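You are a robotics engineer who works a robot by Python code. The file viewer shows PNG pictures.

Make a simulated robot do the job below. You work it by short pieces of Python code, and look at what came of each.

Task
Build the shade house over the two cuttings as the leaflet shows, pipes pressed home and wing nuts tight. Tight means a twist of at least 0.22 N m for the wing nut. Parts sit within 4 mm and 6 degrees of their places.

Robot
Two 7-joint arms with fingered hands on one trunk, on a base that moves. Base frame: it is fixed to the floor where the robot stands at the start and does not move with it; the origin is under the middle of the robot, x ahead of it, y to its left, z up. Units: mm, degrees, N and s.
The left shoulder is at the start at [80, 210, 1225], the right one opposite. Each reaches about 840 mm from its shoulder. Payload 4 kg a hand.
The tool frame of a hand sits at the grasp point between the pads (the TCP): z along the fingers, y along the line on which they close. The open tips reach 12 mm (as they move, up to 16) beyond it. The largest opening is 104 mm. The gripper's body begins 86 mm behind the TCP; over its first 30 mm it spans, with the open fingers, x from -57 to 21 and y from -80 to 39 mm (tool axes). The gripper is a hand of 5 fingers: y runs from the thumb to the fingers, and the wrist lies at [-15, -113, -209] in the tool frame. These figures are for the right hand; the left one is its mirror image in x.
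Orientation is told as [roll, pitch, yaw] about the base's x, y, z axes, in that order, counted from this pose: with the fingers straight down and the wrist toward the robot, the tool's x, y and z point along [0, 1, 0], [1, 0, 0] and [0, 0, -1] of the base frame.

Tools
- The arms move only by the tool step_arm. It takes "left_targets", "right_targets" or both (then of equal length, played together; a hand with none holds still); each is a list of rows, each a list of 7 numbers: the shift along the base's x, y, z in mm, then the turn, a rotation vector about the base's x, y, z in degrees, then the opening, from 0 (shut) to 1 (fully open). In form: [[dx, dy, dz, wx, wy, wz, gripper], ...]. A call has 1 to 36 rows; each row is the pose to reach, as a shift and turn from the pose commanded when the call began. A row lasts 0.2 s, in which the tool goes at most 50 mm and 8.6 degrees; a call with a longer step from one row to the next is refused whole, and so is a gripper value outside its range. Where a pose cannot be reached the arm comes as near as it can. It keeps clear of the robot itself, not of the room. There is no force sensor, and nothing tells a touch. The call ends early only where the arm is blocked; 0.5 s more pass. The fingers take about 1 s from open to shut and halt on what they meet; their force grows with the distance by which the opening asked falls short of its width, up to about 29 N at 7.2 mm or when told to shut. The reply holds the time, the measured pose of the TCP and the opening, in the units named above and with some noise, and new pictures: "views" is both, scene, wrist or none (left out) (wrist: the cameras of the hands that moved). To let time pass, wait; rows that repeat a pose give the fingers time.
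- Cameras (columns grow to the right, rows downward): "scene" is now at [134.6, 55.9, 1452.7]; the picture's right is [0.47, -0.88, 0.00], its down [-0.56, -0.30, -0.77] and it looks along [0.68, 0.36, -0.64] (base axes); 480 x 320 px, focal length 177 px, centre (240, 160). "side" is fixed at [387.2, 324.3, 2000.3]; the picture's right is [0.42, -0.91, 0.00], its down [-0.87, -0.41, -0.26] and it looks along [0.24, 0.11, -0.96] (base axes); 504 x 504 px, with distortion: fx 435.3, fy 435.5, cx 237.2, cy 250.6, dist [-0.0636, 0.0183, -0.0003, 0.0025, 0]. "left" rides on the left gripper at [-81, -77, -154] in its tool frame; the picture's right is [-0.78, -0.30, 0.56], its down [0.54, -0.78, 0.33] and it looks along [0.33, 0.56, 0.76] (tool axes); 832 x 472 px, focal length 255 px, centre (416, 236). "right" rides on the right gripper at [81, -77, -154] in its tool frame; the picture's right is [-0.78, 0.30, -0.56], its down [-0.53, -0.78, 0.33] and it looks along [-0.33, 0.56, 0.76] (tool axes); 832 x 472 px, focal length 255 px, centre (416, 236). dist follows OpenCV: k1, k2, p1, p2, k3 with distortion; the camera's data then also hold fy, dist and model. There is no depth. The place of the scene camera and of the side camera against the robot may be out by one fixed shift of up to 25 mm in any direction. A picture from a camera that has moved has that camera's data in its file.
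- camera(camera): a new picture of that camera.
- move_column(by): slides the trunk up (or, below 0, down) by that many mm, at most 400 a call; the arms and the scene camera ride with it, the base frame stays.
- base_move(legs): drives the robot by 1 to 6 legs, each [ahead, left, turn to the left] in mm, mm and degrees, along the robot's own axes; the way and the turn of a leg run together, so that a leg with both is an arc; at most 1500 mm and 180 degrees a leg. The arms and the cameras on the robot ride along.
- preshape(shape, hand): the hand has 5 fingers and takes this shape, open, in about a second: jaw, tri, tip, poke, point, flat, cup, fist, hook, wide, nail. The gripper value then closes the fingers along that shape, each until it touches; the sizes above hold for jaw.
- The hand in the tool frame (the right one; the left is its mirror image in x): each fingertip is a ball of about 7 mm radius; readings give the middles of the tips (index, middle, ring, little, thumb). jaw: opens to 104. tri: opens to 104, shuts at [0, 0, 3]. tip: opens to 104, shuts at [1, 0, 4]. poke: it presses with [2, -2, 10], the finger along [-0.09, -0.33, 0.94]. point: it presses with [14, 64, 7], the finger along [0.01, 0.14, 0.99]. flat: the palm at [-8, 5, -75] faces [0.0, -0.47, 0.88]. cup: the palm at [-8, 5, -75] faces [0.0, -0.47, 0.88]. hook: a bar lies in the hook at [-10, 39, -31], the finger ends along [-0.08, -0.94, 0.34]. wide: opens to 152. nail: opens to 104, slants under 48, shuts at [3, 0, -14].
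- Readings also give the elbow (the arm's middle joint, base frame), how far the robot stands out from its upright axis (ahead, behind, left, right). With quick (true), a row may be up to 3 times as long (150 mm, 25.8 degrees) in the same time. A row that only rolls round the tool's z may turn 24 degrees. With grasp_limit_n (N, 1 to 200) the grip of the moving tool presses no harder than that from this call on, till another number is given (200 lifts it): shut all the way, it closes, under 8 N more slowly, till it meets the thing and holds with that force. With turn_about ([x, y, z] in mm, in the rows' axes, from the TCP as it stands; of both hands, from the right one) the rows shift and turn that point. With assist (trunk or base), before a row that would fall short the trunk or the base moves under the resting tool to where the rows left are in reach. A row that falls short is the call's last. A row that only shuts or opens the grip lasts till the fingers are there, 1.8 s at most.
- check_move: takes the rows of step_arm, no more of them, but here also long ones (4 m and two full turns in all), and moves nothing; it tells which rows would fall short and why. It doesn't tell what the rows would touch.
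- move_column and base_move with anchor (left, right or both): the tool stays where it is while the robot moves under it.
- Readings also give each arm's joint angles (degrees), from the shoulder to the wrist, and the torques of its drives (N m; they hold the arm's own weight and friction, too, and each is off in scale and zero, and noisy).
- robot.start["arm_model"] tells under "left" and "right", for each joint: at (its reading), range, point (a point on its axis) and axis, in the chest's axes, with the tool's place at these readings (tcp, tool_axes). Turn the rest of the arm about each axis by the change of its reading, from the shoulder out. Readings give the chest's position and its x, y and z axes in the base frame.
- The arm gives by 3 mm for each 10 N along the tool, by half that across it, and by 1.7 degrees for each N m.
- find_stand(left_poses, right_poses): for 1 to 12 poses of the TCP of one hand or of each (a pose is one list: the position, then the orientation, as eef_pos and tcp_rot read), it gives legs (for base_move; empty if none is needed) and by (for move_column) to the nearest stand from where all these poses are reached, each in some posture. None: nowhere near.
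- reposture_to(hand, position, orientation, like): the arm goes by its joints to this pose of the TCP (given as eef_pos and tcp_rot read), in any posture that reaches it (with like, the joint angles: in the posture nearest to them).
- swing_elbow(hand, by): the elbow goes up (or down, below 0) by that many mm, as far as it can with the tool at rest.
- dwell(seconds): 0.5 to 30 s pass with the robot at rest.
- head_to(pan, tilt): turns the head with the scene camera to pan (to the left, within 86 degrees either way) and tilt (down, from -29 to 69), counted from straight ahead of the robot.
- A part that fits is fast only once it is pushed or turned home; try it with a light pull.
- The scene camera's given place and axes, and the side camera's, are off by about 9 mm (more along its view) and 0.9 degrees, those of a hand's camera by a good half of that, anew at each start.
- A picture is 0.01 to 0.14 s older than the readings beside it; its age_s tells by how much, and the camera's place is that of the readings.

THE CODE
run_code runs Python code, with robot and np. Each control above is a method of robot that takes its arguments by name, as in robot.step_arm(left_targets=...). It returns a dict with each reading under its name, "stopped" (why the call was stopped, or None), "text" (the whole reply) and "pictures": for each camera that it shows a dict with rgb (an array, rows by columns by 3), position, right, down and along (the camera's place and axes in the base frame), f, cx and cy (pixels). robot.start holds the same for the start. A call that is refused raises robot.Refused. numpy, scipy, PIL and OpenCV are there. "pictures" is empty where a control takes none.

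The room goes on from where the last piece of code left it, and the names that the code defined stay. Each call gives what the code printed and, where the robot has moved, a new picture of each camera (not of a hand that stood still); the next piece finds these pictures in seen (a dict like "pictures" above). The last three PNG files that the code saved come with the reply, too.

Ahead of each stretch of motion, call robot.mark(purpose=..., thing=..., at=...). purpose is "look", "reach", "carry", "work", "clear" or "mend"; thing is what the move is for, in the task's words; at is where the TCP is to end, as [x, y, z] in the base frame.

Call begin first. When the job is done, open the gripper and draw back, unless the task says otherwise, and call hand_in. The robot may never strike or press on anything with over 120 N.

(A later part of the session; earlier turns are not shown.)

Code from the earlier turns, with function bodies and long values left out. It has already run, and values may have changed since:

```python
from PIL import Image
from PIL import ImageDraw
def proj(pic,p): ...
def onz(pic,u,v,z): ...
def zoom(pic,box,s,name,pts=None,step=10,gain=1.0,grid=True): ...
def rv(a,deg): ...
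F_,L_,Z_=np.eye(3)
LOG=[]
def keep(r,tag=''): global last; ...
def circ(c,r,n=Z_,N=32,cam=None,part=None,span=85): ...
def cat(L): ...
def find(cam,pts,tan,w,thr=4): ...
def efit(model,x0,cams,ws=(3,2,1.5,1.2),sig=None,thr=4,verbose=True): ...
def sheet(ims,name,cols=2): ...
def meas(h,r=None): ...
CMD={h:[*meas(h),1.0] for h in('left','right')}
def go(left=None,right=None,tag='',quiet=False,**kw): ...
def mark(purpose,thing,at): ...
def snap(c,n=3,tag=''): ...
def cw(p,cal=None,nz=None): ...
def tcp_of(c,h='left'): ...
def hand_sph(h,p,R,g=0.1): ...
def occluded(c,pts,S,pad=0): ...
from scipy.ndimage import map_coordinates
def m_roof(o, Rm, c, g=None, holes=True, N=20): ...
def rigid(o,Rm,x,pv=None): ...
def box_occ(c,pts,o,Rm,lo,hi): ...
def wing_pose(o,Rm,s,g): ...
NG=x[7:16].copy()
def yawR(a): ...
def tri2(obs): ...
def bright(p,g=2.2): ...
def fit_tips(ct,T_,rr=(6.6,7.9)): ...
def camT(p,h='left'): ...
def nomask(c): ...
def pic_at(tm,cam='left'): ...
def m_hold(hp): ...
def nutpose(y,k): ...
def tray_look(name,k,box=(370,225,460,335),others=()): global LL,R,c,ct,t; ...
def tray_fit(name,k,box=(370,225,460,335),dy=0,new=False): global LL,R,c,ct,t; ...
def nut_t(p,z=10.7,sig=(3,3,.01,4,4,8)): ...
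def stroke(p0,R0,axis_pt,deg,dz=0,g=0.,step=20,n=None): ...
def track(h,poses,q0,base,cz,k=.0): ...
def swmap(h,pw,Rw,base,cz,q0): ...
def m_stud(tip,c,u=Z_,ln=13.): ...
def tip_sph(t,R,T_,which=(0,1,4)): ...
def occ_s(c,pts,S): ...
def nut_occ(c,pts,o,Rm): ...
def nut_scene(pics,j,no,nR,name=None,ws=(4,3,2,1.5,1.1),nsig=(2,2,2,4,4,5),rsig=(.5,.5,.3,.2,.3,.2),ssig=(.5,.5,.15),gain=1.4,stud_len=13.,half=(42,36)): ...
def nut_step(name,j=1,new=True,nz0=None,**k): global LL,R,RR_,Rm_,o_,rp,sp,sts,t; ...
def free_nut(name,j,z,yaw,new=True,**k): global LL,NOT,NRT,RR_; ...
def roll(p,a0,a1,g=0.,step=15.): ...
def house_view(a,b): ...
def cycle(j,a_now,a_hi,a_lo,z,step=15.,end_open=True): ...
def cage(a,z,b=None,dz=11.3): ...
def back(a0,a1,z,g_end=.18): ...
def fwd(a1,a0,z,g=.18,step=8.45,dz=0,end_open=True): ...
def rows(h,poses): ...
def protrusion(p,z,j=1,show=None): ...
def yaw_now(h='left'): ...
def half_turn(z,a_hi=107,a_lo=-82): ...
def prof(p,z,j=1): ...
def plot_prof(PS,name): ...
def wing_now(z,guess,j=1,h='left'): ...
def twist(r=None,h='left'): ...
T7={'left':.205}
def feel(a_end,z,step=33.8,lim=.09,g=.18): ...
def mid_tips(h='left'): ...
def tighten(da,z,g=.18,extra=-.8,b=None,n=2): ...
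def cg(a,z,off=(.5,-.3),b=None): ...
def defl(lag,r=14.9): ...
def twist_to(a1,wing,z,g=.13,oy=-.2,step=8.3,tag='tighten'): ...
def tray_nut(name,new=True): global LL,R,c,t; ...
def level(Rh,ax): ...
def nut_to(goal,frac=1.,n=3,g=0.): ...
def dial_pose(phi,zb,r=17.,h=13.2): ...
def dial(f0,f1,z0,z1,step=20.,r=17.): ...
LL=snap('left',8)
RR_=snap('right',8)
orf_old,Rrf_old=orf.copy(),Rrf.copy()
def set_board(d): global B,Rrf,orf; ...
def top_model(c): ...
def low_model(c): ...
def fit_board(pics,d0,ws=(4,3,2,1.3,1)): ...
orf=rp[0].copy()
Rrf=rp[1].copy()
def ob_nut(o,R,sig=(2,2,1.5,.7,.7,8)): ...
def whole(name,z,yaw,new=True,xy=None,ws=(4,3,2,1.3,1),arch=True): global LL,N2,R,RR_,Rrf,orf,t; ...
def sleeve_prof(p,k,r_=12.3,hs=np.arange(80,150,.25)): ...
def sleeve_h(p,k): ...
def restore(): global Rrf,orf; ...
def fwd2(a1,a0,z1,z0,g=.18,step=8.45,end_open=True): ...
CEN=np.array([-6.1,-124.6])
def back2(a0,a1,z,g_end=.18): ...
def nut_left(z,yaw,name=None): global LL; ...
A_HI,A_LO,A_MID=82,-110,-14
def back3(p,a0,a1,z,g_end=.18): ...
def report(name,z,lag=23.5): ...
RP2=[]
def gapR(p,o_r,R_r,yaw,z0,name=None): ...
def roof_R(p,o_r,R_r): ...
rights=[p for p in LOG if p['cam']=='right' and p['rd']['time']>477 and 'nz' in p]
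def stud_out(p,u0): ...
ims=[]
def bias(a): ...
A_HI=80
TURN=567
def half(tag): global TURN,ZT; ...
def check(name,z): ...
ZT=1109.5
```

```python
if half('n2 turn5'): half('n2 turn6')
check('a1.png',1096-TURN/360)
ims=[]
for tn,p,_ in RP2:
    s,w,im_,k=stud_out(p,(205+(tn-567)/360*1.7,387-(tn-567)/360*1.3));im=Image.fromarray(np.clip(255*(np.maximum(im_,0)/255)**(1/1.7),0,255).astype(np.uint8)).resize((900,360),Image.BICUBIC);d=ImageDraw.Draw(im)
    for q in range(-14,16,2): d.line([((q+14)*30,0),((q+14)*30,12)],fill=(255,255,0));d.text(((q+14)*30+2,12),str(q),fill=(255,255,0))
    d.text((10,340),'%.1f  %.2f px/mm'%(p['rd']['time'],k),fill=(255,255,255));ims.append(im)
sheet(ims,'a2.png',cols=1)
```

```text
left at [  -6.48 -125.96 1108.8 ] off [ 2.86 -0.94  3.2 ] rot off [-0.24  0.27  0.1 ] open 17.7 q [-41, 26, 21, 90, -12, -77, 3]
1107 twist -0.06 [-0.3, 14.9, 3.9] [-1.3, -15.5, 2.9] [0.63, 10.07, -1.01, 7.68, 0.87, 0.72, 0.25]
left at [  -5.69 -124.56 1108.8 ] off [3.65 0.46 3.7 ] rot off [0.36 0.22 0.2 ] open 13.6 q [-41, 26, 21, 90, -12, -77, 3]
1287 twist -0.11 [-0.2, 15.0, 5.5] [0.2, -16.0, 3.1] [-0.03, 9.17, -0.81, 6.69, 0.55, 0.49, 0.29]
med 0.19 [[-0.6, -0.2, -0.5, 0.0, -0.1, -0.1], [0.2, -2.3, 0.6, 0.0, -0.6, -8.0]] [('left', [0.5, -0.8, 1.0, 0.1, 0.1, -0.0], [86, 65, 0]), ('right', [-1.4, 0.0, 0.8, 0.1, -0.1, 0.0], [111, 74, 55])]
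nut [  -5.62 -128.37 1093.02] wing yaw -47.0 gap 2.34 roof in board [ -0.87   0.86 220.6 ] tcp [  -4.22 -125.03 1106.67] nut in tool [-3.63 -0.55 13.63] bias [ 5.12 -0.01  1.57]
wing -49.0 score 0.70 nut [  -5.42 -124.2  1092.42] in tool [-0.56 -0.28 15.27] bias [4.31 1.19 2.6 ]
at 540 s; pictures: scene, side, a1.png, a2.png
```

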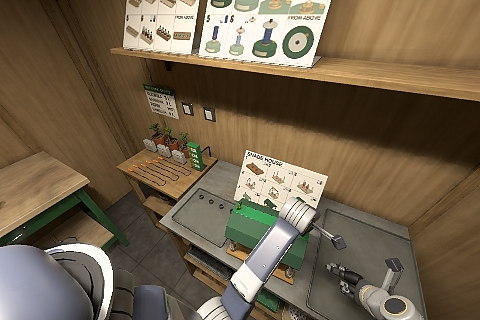

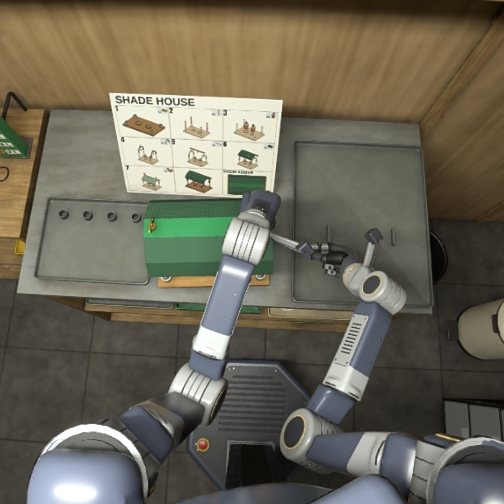

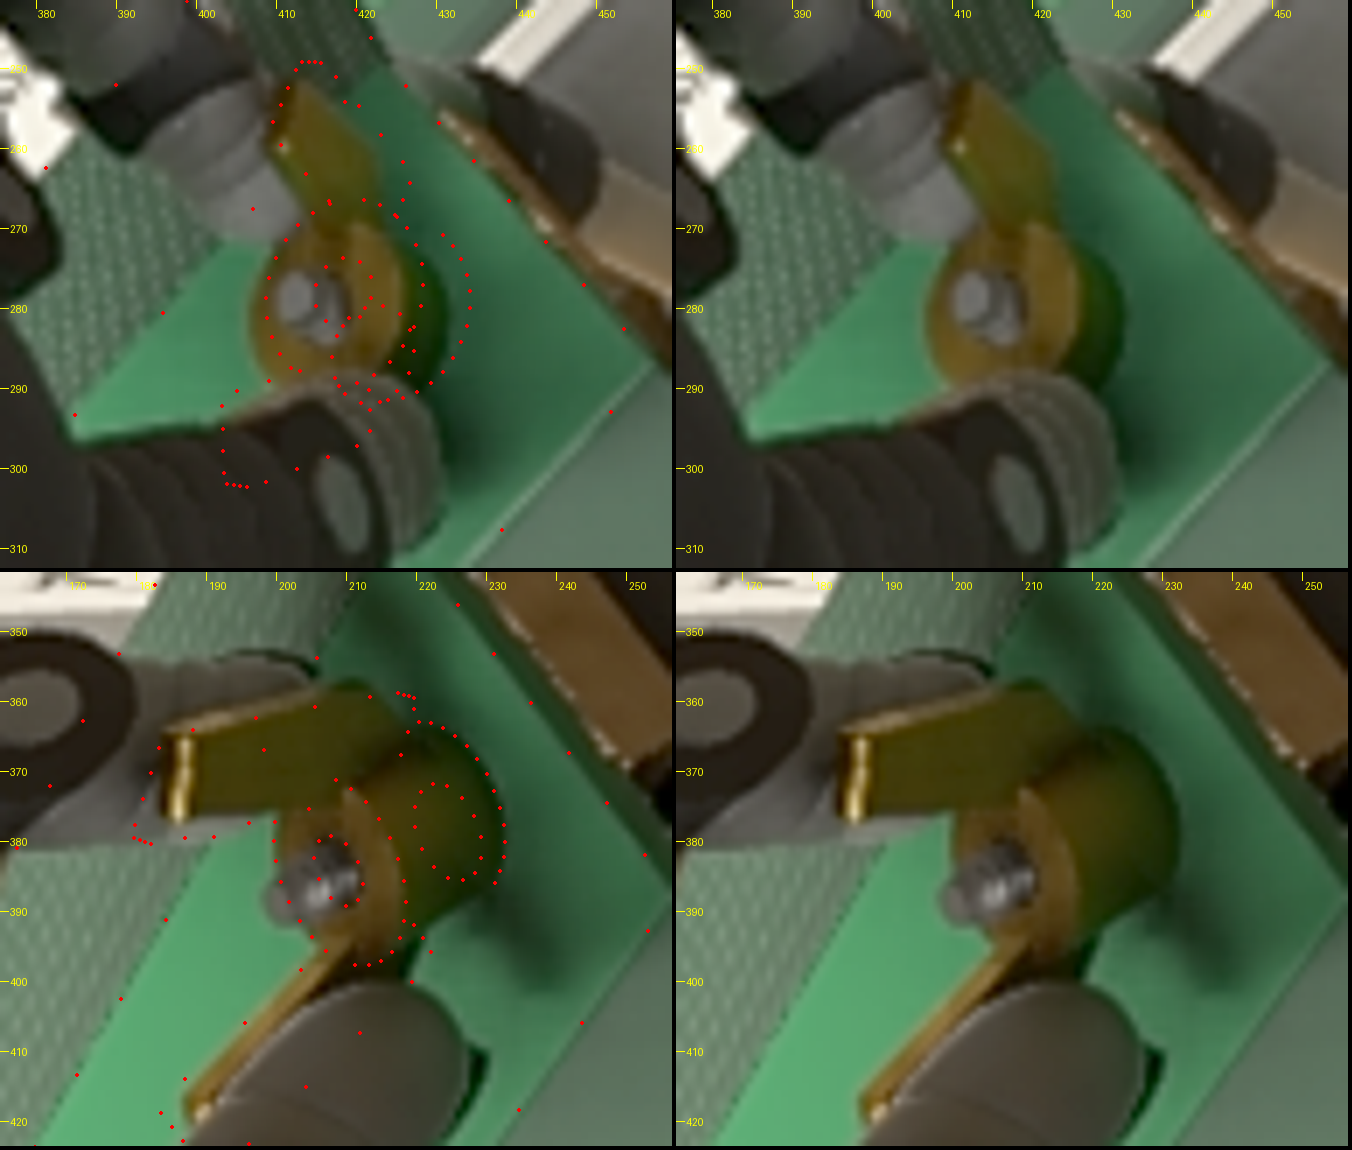

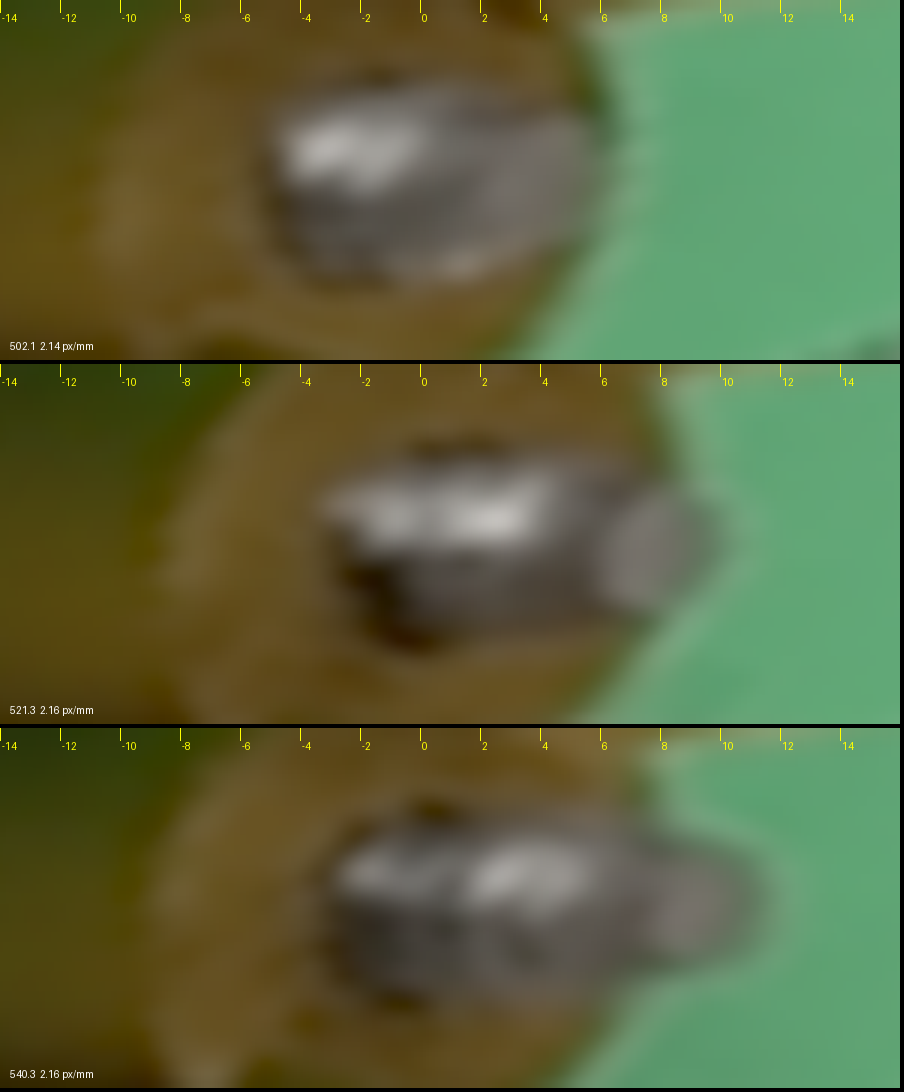

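```python
T7['left']=.245
Pa=fwd2(yaw_now(),A_LO,ZT,ZT-.25);Pb=back3(Pa[-1][0],A_LO,A_HI,ZT-.25);ZT-=.4;Pc=fwd2(A_HI,5,ZT+.15,ZT,end_open=False)
mark('work','second wing nut',np.r_[CEN,ZT]);r=go(left=Pa+Pb+Pc,tag='n2 turn7',views='none',quiet=True)
def say(): print('yaw %.0f twist %.2f'%(yaw_now(),twist()),last['left_opening'],last['left_fingertips'][0],last['left_fingertips'][4],last['left_joint torques'],meas('left')[0])
def seated(): return last['stopped'] or twist()>.11 or last['left_fingertips'][4][0]<-3.2
say()
while not seated() and yaw_now()>-90:
    r=go(left=fwd2(yaw_now(),yaw_now()-33.7,ZT,ZT-.1,end_open=False),tag='n2 feel',views='none',quiet=True);ZT-=.1;say()
check('a1.png',1091.8)
```

```text
yaw 5 twist 0.03 17.1 [-0.8, 16.5, 3.7] [-0.6, -16.8, 2.7] [0.39, 10.84, -1.5, 7.71, 0.24, 0.9, 0.22] [  -5.65 -122.63 1108.5 ]
yaw -29 twist -0.07 17.3 [-0.8, 16.5, 3.7] [-0.9, -18.5, 3.7] [-0.39, 11.36, -1.19, 6.48, 1.08, 0.58, 0.3] [  -6.72 -123.38 1107.2 ]
yaw -62 twist 0.11 17.7 [-0.8, 16.5, 3.7] [-3.3, -17.9, 3.1] [0.21, 12.0, -0.79, 6.38, 1.83, 0.16, 0.16] [  -4.55 -121.78 1108.2 ]
med 0.17 [[0.3, 0.7, 0.5, 0.2, 0.2, -0.1], [0.0, 1.4, -0.0, -0.6, -0.1, 0.1]] [('left', [0.6, -0.4, 1.2, 0.0, 0.0, 0.0], [0, 50, 0]), ('right', [-0.6, 1.1, 0.1, 0.0, 0.0, -0.1], [109, 65, 44])]
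nut [  -5.79 -124.66 1091.78] wing yaw -87.3 gap 1.13 roof in board [ -0.48   1.51 221.15] tcp [  -3.4  -124.39 1106.24] nut in tool [-2.27 -0.81 14.46] bias [ 5.53 -0.36  1.74]
wing -79.8 score 0.73 nut [  -4.24 -122.87 1091.8 ] in tool [-0.38 -0.86 15.62] bias [5.42 0.5  2.91]
at 552 s; pictures: scene, left, side, a1.png
```

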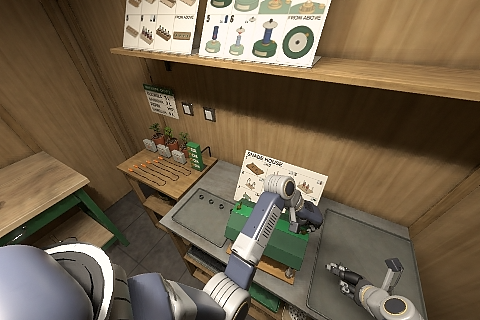

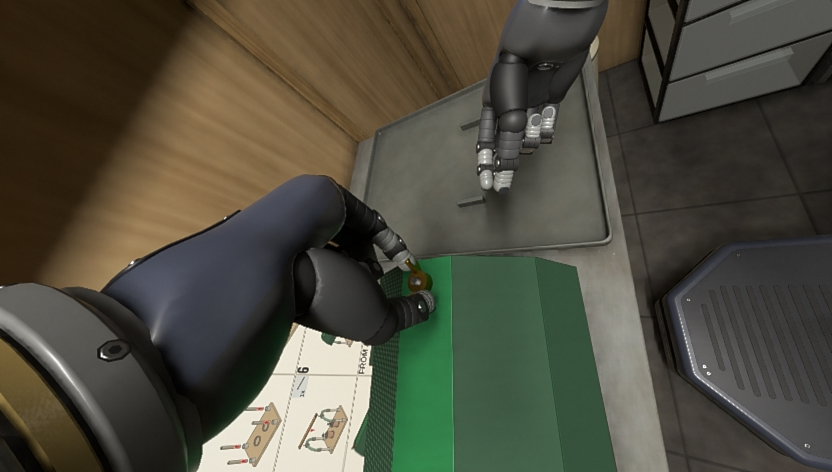

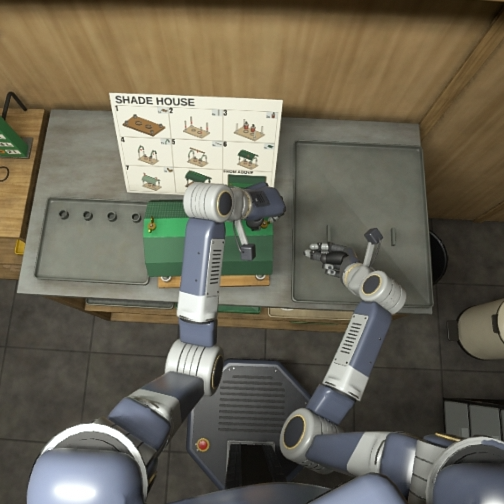

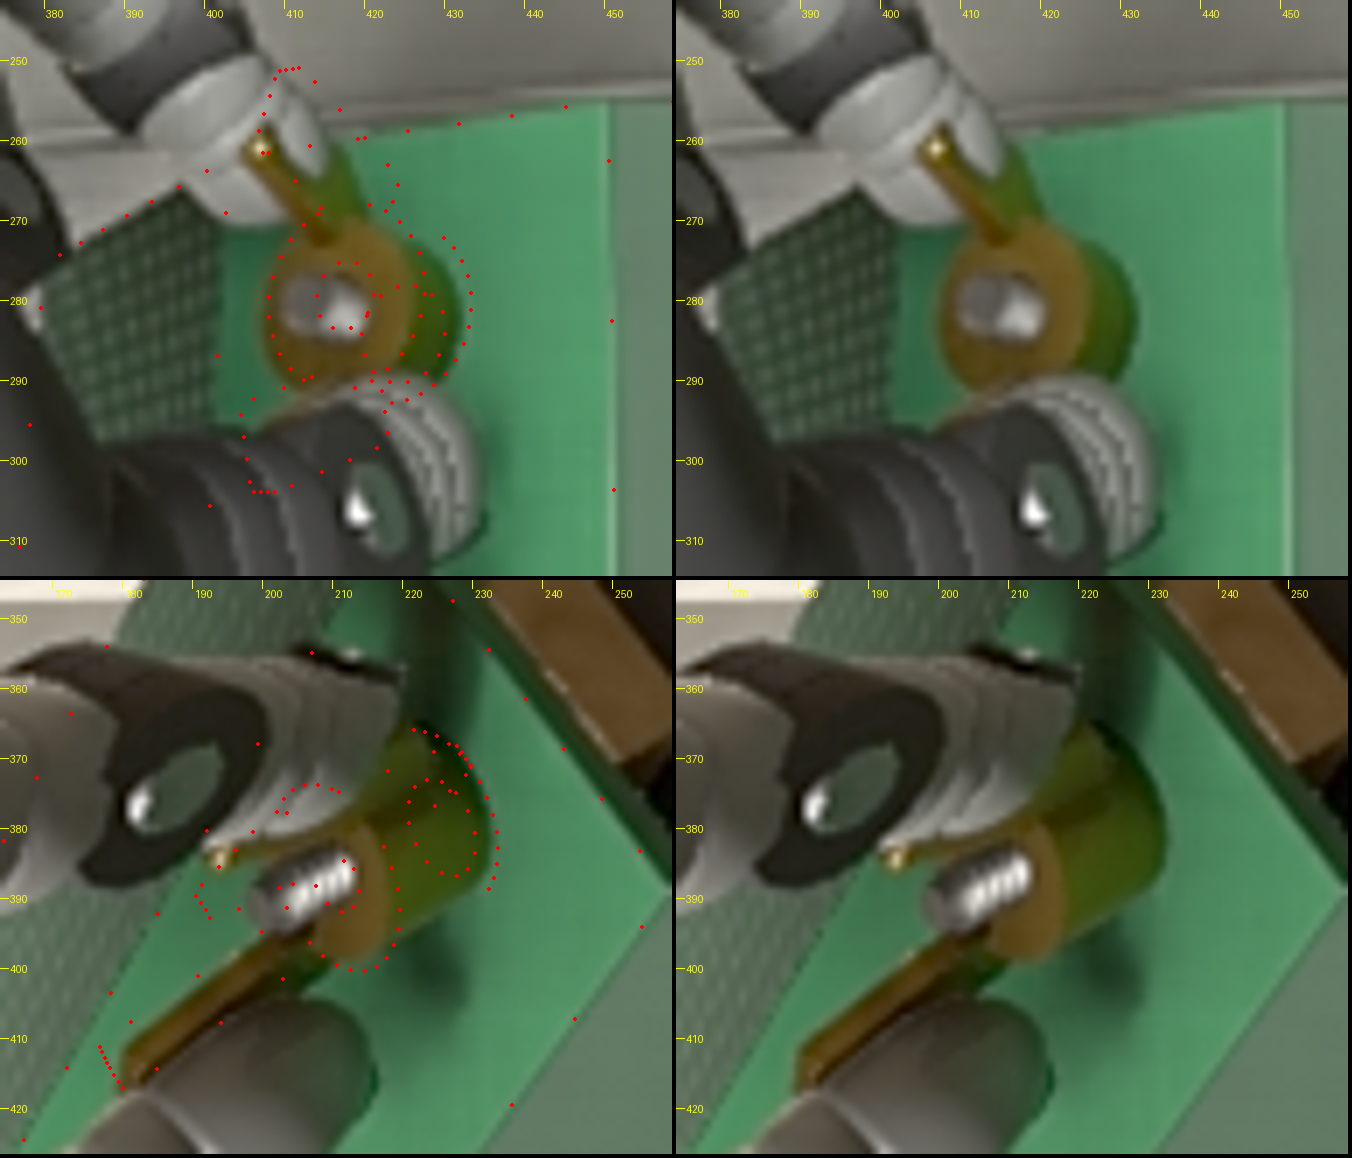

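```python
for a in(-130,-138,-146): print(a,robot.check_move(left_targets=rows('left',[(cg(a,ZT,(-5,1)),yawR(a),.18)]))['text'].split('\n')[0])
def step_tight(da,nut_t_,dgive,dy=0.,g=.18,dz=0.,n=2):
    """turn by da about the nut, and shift so that the nut comes to the middle between the tips"""
    p0,Rc,_=CMD['left'];a0=yaw_now();m=mid_tips();want=np.array([m[0]-dgive/2,m[1]+dy,0]);have=np.array([nut_t_[0],nut_t_[1],0])
    C_=p0+Rc@have;db=bias(a0-da)-bias(a0);db[2]=0
    P_=[]
    for k in range(1,n+1):
        f=k/n;a=a0-da*f;P_.append((C_-yawR(a)@(have+(want-have)*f)-db*f+[0,0,dz*f],yawR(a),g))
    r=go(left=P_+[P_[-1]],tag='n2 tighten',views='none',quiet=True);say();return r
def look_t(wing,name=None):
    b_=nut_left(1091.6,wing);c=cw(LL);t,R=tcp_of(c)
    if name:
        RR2=snap('right',8);sheet([zoom(c,(385,245,450,315),9,None,pts=proj(c,b_[3]),gain=1.4),zoom(c,(385,245,450,315),9,None,gain=1.4),zoom(RR2,(150,335,290,440),6,None,gain=1.5)],name)
    return R.T@(b_[2]-t),b_[1]
mark('work','second wing nut',np.r_[CEN,ZT])
step_tight(17,(-.4,-.9),1.5,dy=.3)
nt,wg=look_t(-92,'a2.png')
```

```text
-130 every row is in reach
-138 every row is in reach
-146 every row is in reach
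yaw -79 twist 0.17 17.9 [-0.8, 16.5, 3.7] [-5.1, -18.1, 3.2] [0.5, 12.88, -0.44, 5.5, 1.38, 0.19, 0.11] [  -3.31 -122.18 1107.  ]
wing -93.4 score 0.67 nut [  -3.92 -121.93 1091.6 ] in tool [-1.28 -0.92 15.58] bias [4.13 0.21 2.68]
at 553 s; pictures: scene, left, side, a2.png
```

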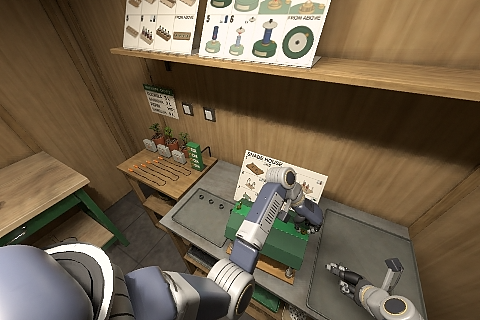

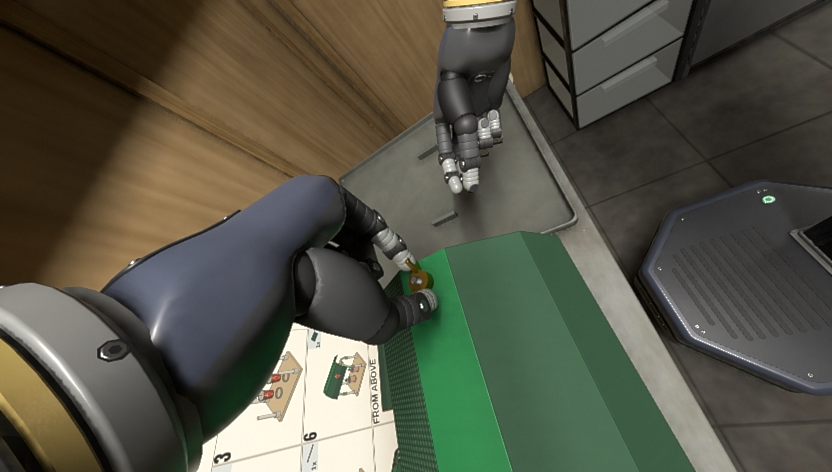

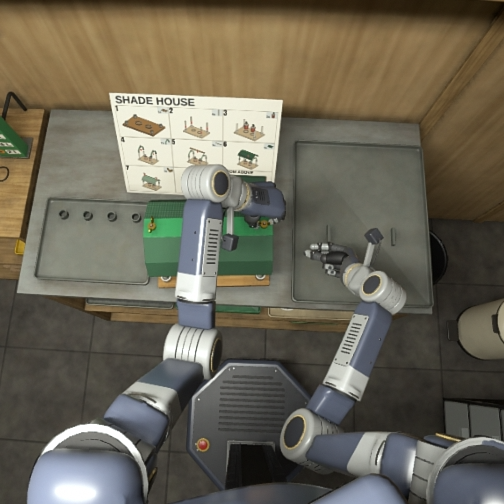

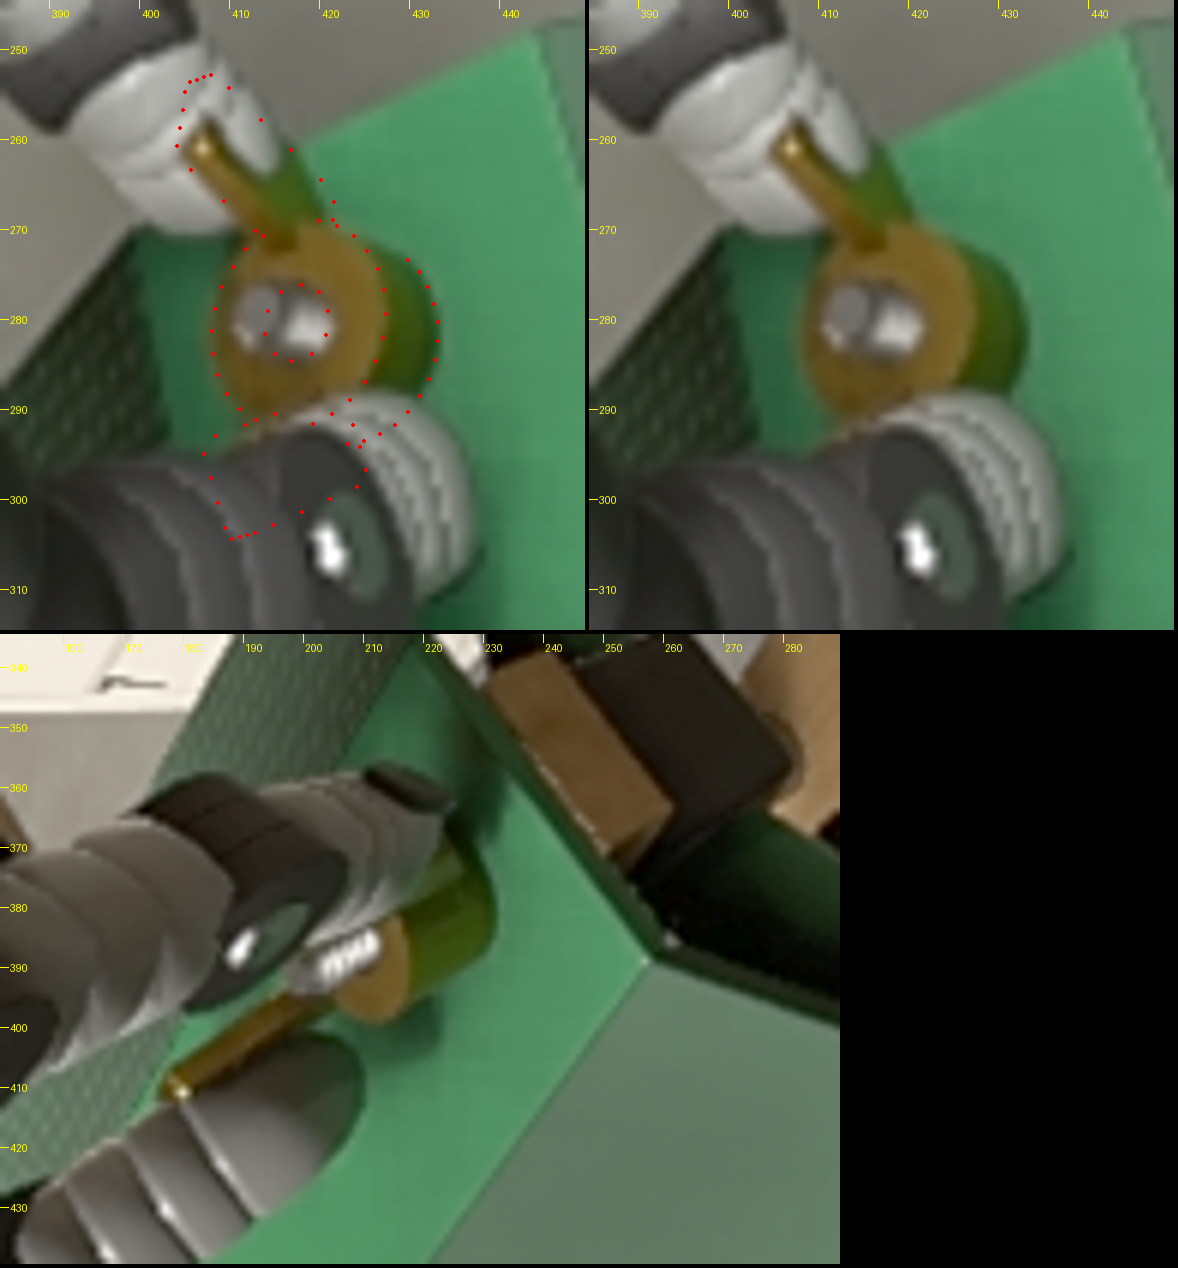

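```python
step_tight(17,nt+[-.6,0,0],2.2,dy=.5,g=.148)
nt,wg=look_t(wg-11,'a1.png')
```

```text
yaw -96 twist 0.18 13.9 [-0.6, 13.2, 4.1] [-9.4, -12.7, 1.8] [1.16, 13.71, -0.11, 7.23, 0.87, -0.03, 0.1] [  -2.17 -123.62 1108.6 ]
wing -114.4 score 0.42 nut [  -1.28 -121.06 1091.6 ] in tool [-0.49 -1.06 14.61] bias [3.51 0.4  1.71]
at 554 s; pictures: scene, left, side, a1.png
```

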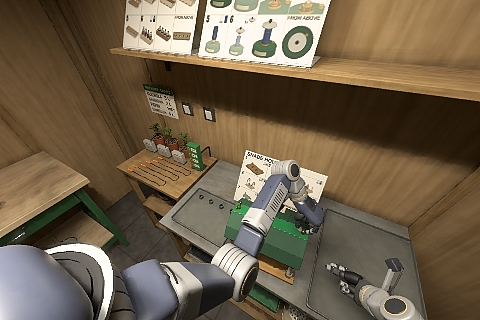

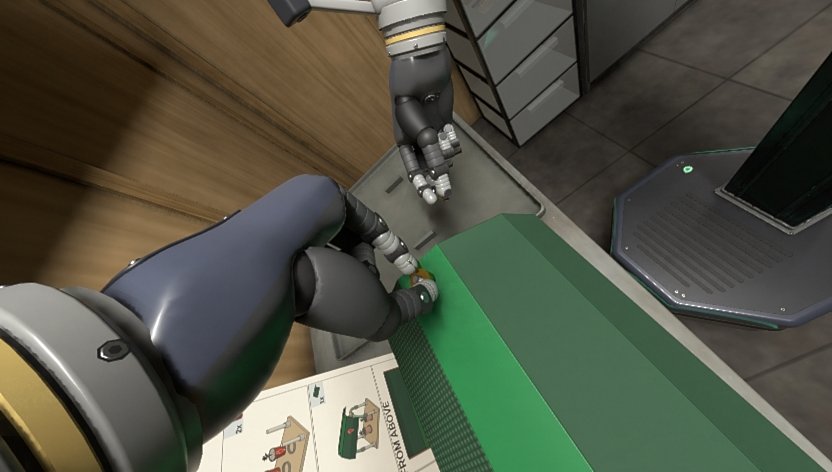

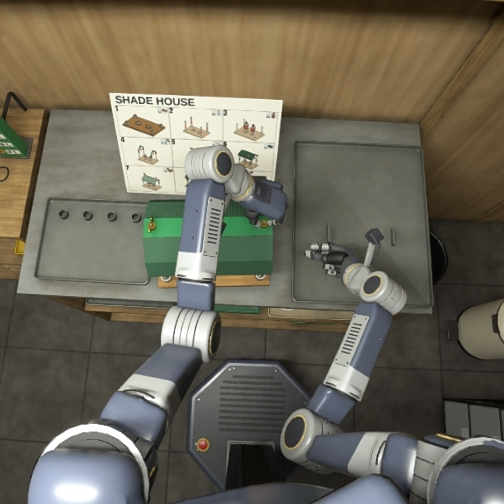

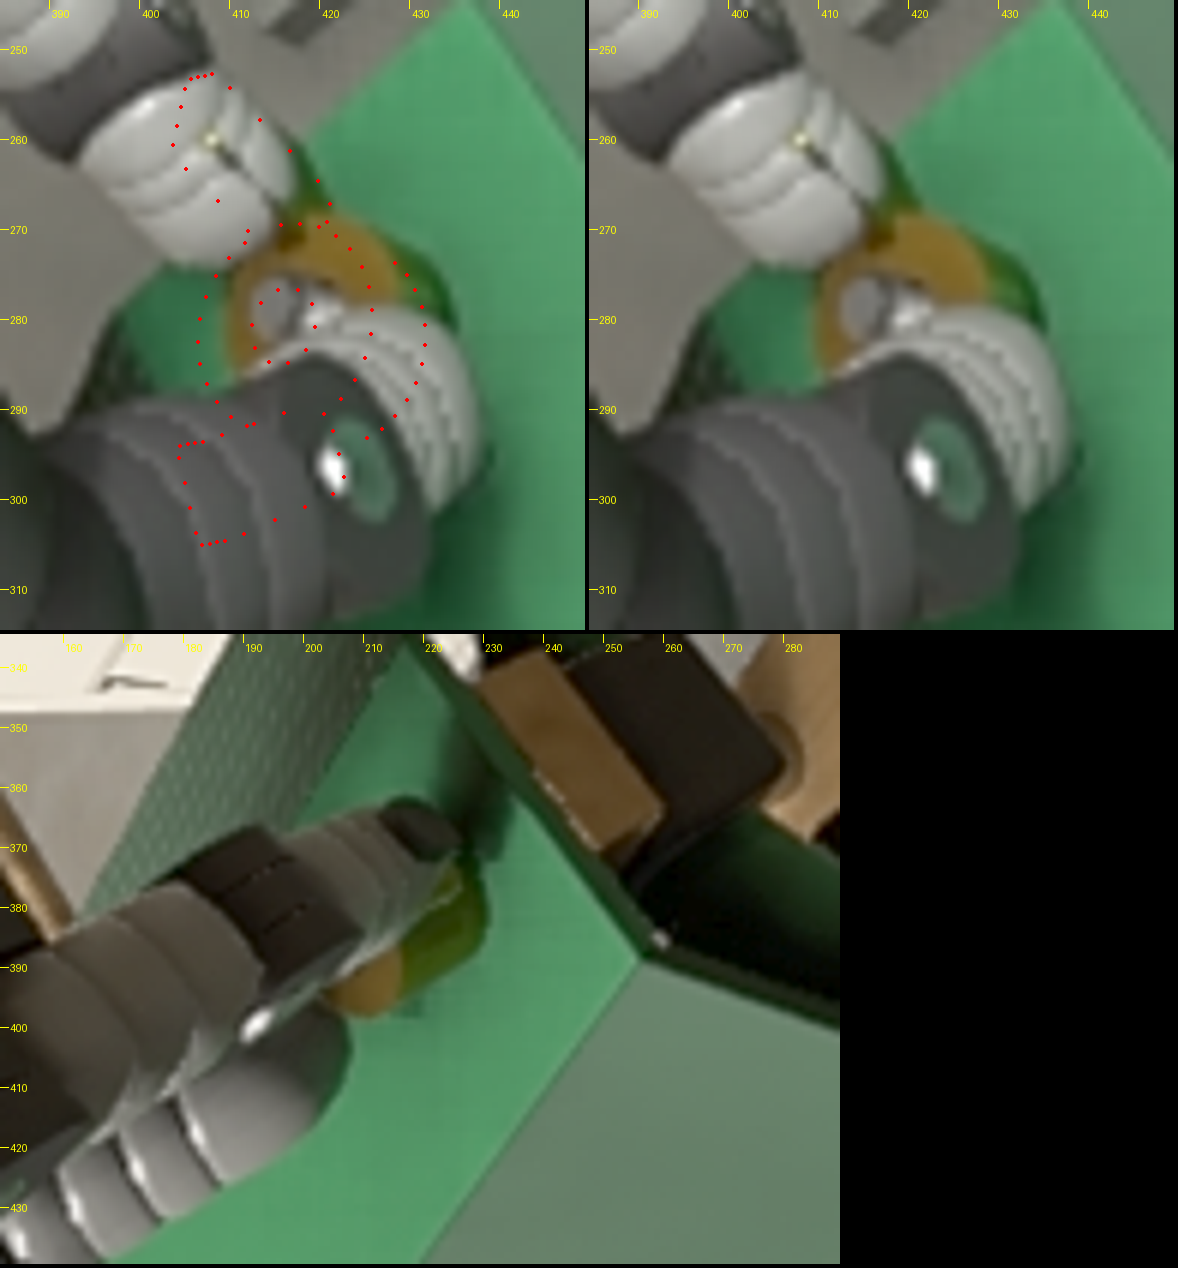

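```python
def hub_t(p,z=15.,x0=(-3.5,-1)):
    ct=camT(p);T_=np.array(p['rd']['left_fingertips']);i_,th=T_[0],T_[4]
    S=np.array([[*i_,7.3],[*(i_+[0,3,-8]),7.6],[*th,8.6],[*(th+[1,-4,-8]),9.5],[*(th+[2,-8,-16]),10.5]])
    u=np.array([0,0,-1.]);best=None
    for dx in(-2,0,2):
      for dy in(-1.5,1.5):
        sel={}
        def mdl(x,c):
            o=np.r_[x,z];E=cat([circ(o+8.38*u,8.54,u,N=44),circ(o,8.54,u,N=16,cam=c,part='near',span=70),circ(o+13.3*u,2.3,u,N=12)])
            if 'k' not in sel: sel['k']=~occluded(c,E[0]+ (E[0]-c['position'])*.05,S)
            return E[0][sel['k']],E[1][sel['k']]
        x=efit(mdl,np.array(x0)+[dx,dy],[ct],ws=(2.5,2,1.3,1),sig=np.array([3,3.]),thr=2,verbose=False);pts,tan=mdl(x,ct);e,n_,ok=find(ct,pts,tan,1.5,2);sc=np.sum(ok&(np.abs(((proj(ct,pts)-e)*n_).sum(1))<.6))
        if best is None or sc>best[0]: best=(sc,x,pts)
    return best,ct
def look_h(name,x0,new=True):
    global LL,RR2
    if new: LL=bright(snap('left',10),1.5)
    t,R=tcp_of(cw(LL));z=t[2]-1091.6;b_,ct=hub_t(LL,z,x0);RR2=snap('right',8);print('hub in tool',b_[1],'z %.1f'%z,'n',b_[0],'tips mid',mid_tips())
    sheet([zoom(ct,(385,245,450,315),9,None,pts=proj(ct,b_[2]),gain=1.4),zoom(ct,(385,245,450,315),9,None,gain=1.4),zoom(RR2,(150,335,290,440),6,None,gain=1.5)],name);return np.r_[b_[1],0]
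nt=look_h('a2.png',(-3.5,-1),new=False)
step_tight(17,nt+[-1.2,0,0],1.8,dy=.2,g=.148)
nt=look_h('a1.png',(-4.5,0))
```

```text
hub in tool [-3.15 -1.58] z 14.6 n 30 tips mid [-5.    0.25  2.95]
yaw -113 twist 0.36 15.4 [0.2, 14.8, 3.8] [-10.2, -10.6, 2.0] [0.97, 14.44, 0.41, 7.01, 0.69, -0.1, -0.04] [   0.91 -122.18 1107.2 ]
hub in tool [-3.92  0.23] z 14.3 n 31 tips mid [-5.   2.1  2.9]
at 555 s; pictures: scene, left, side, a2.png, a1.png
```

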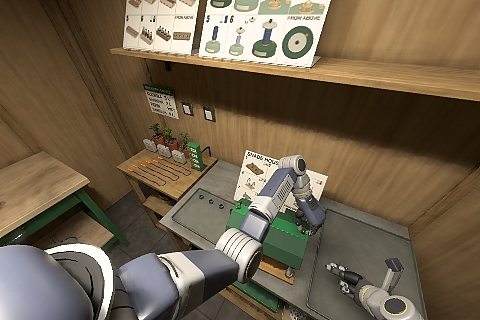

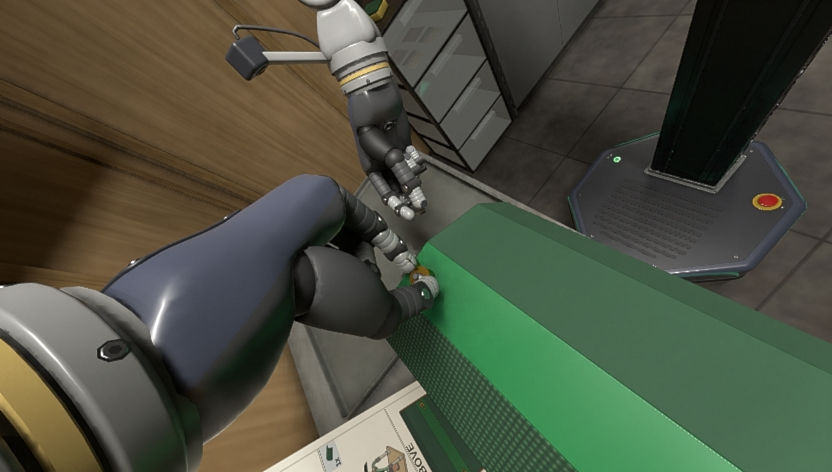

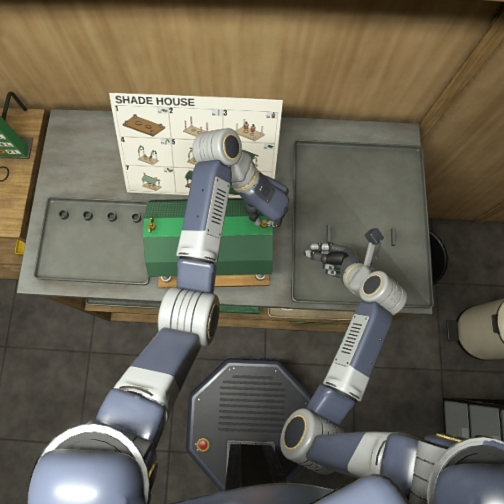

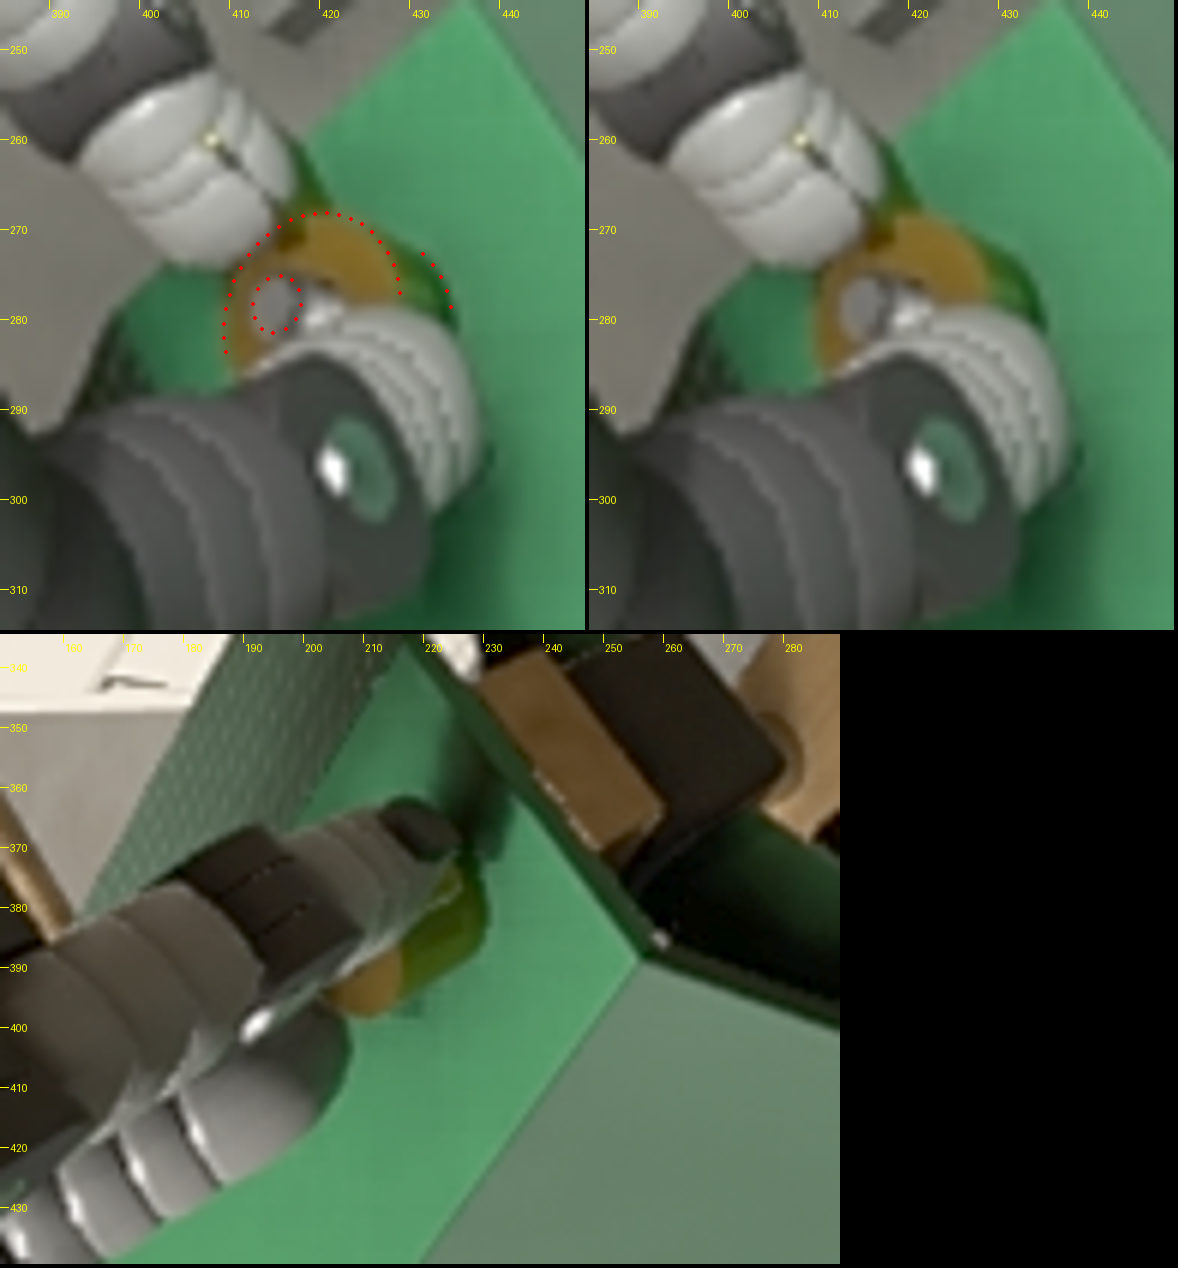

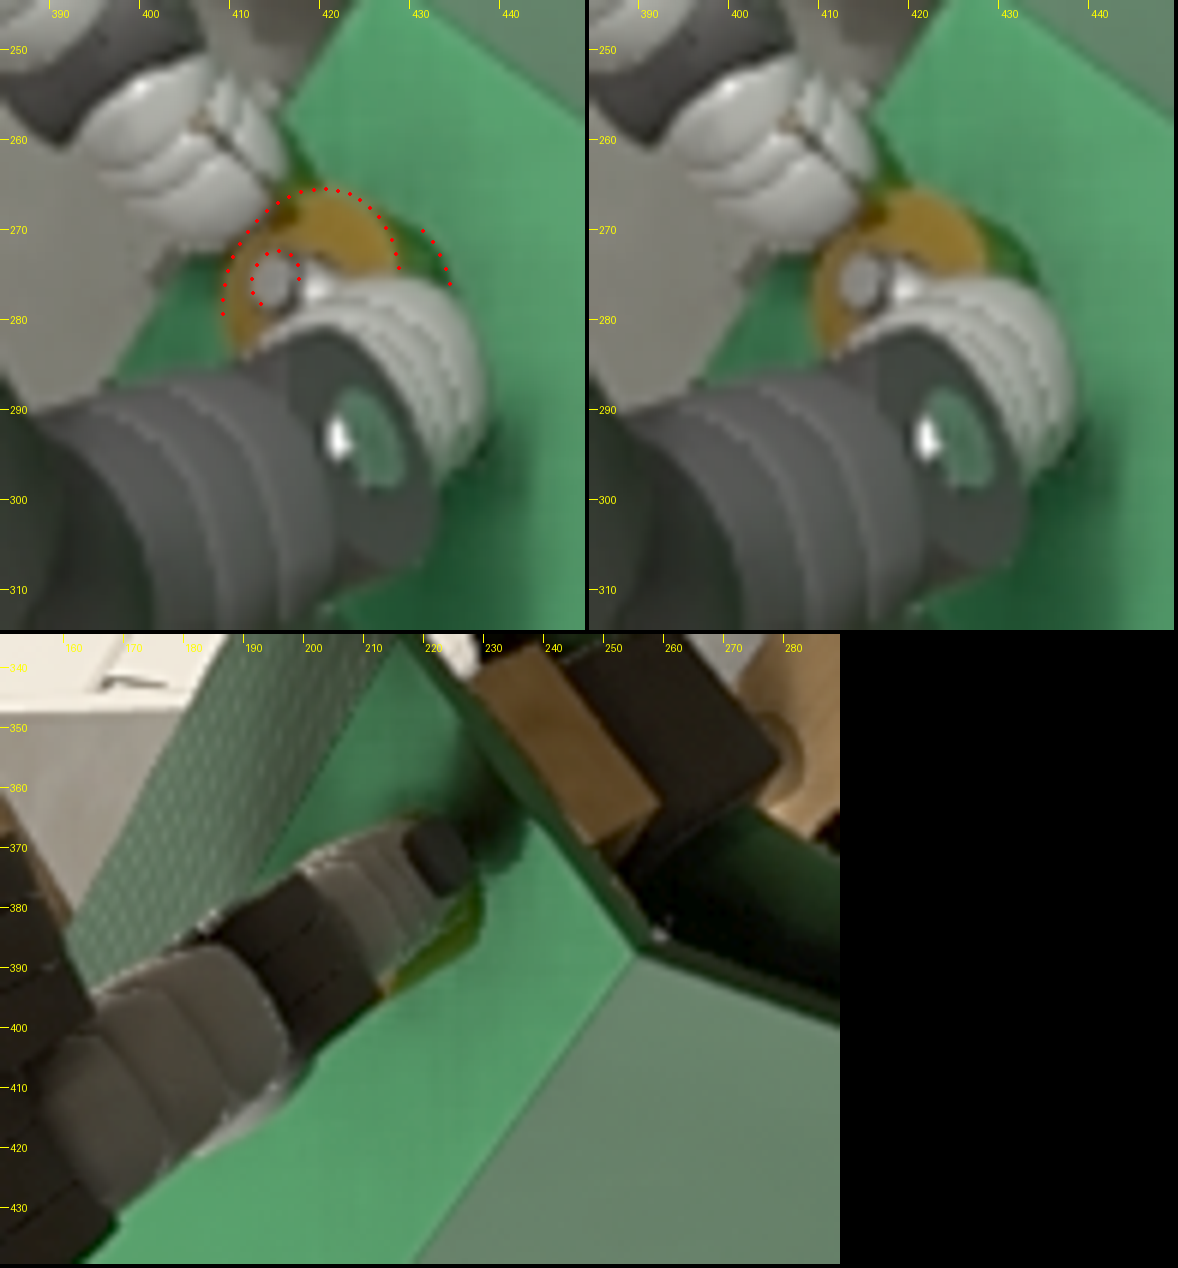

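```python
step_tight(17,nt+[-1.9,0,0],1.8,dy=-1.3,g=.148)
nt=look_h('a2.png',(-4.5,0.5))
```

```text
yaw -130 twist 0.44 12.7 [-0.3, 15.5, 4.8] [-11.9, -12.4, 1.9] [1.07, 15.77, 0.13, 6.08, 0.59, -0.32, -0.11] [   0.73 -123.41 1107.3 ]
hub in tool [-4.31  1.35] z 16.0 n 39 tips mid [-6.1   1.55  3.35]
at 556 s; pictures: scene, left, side, a2.png
```

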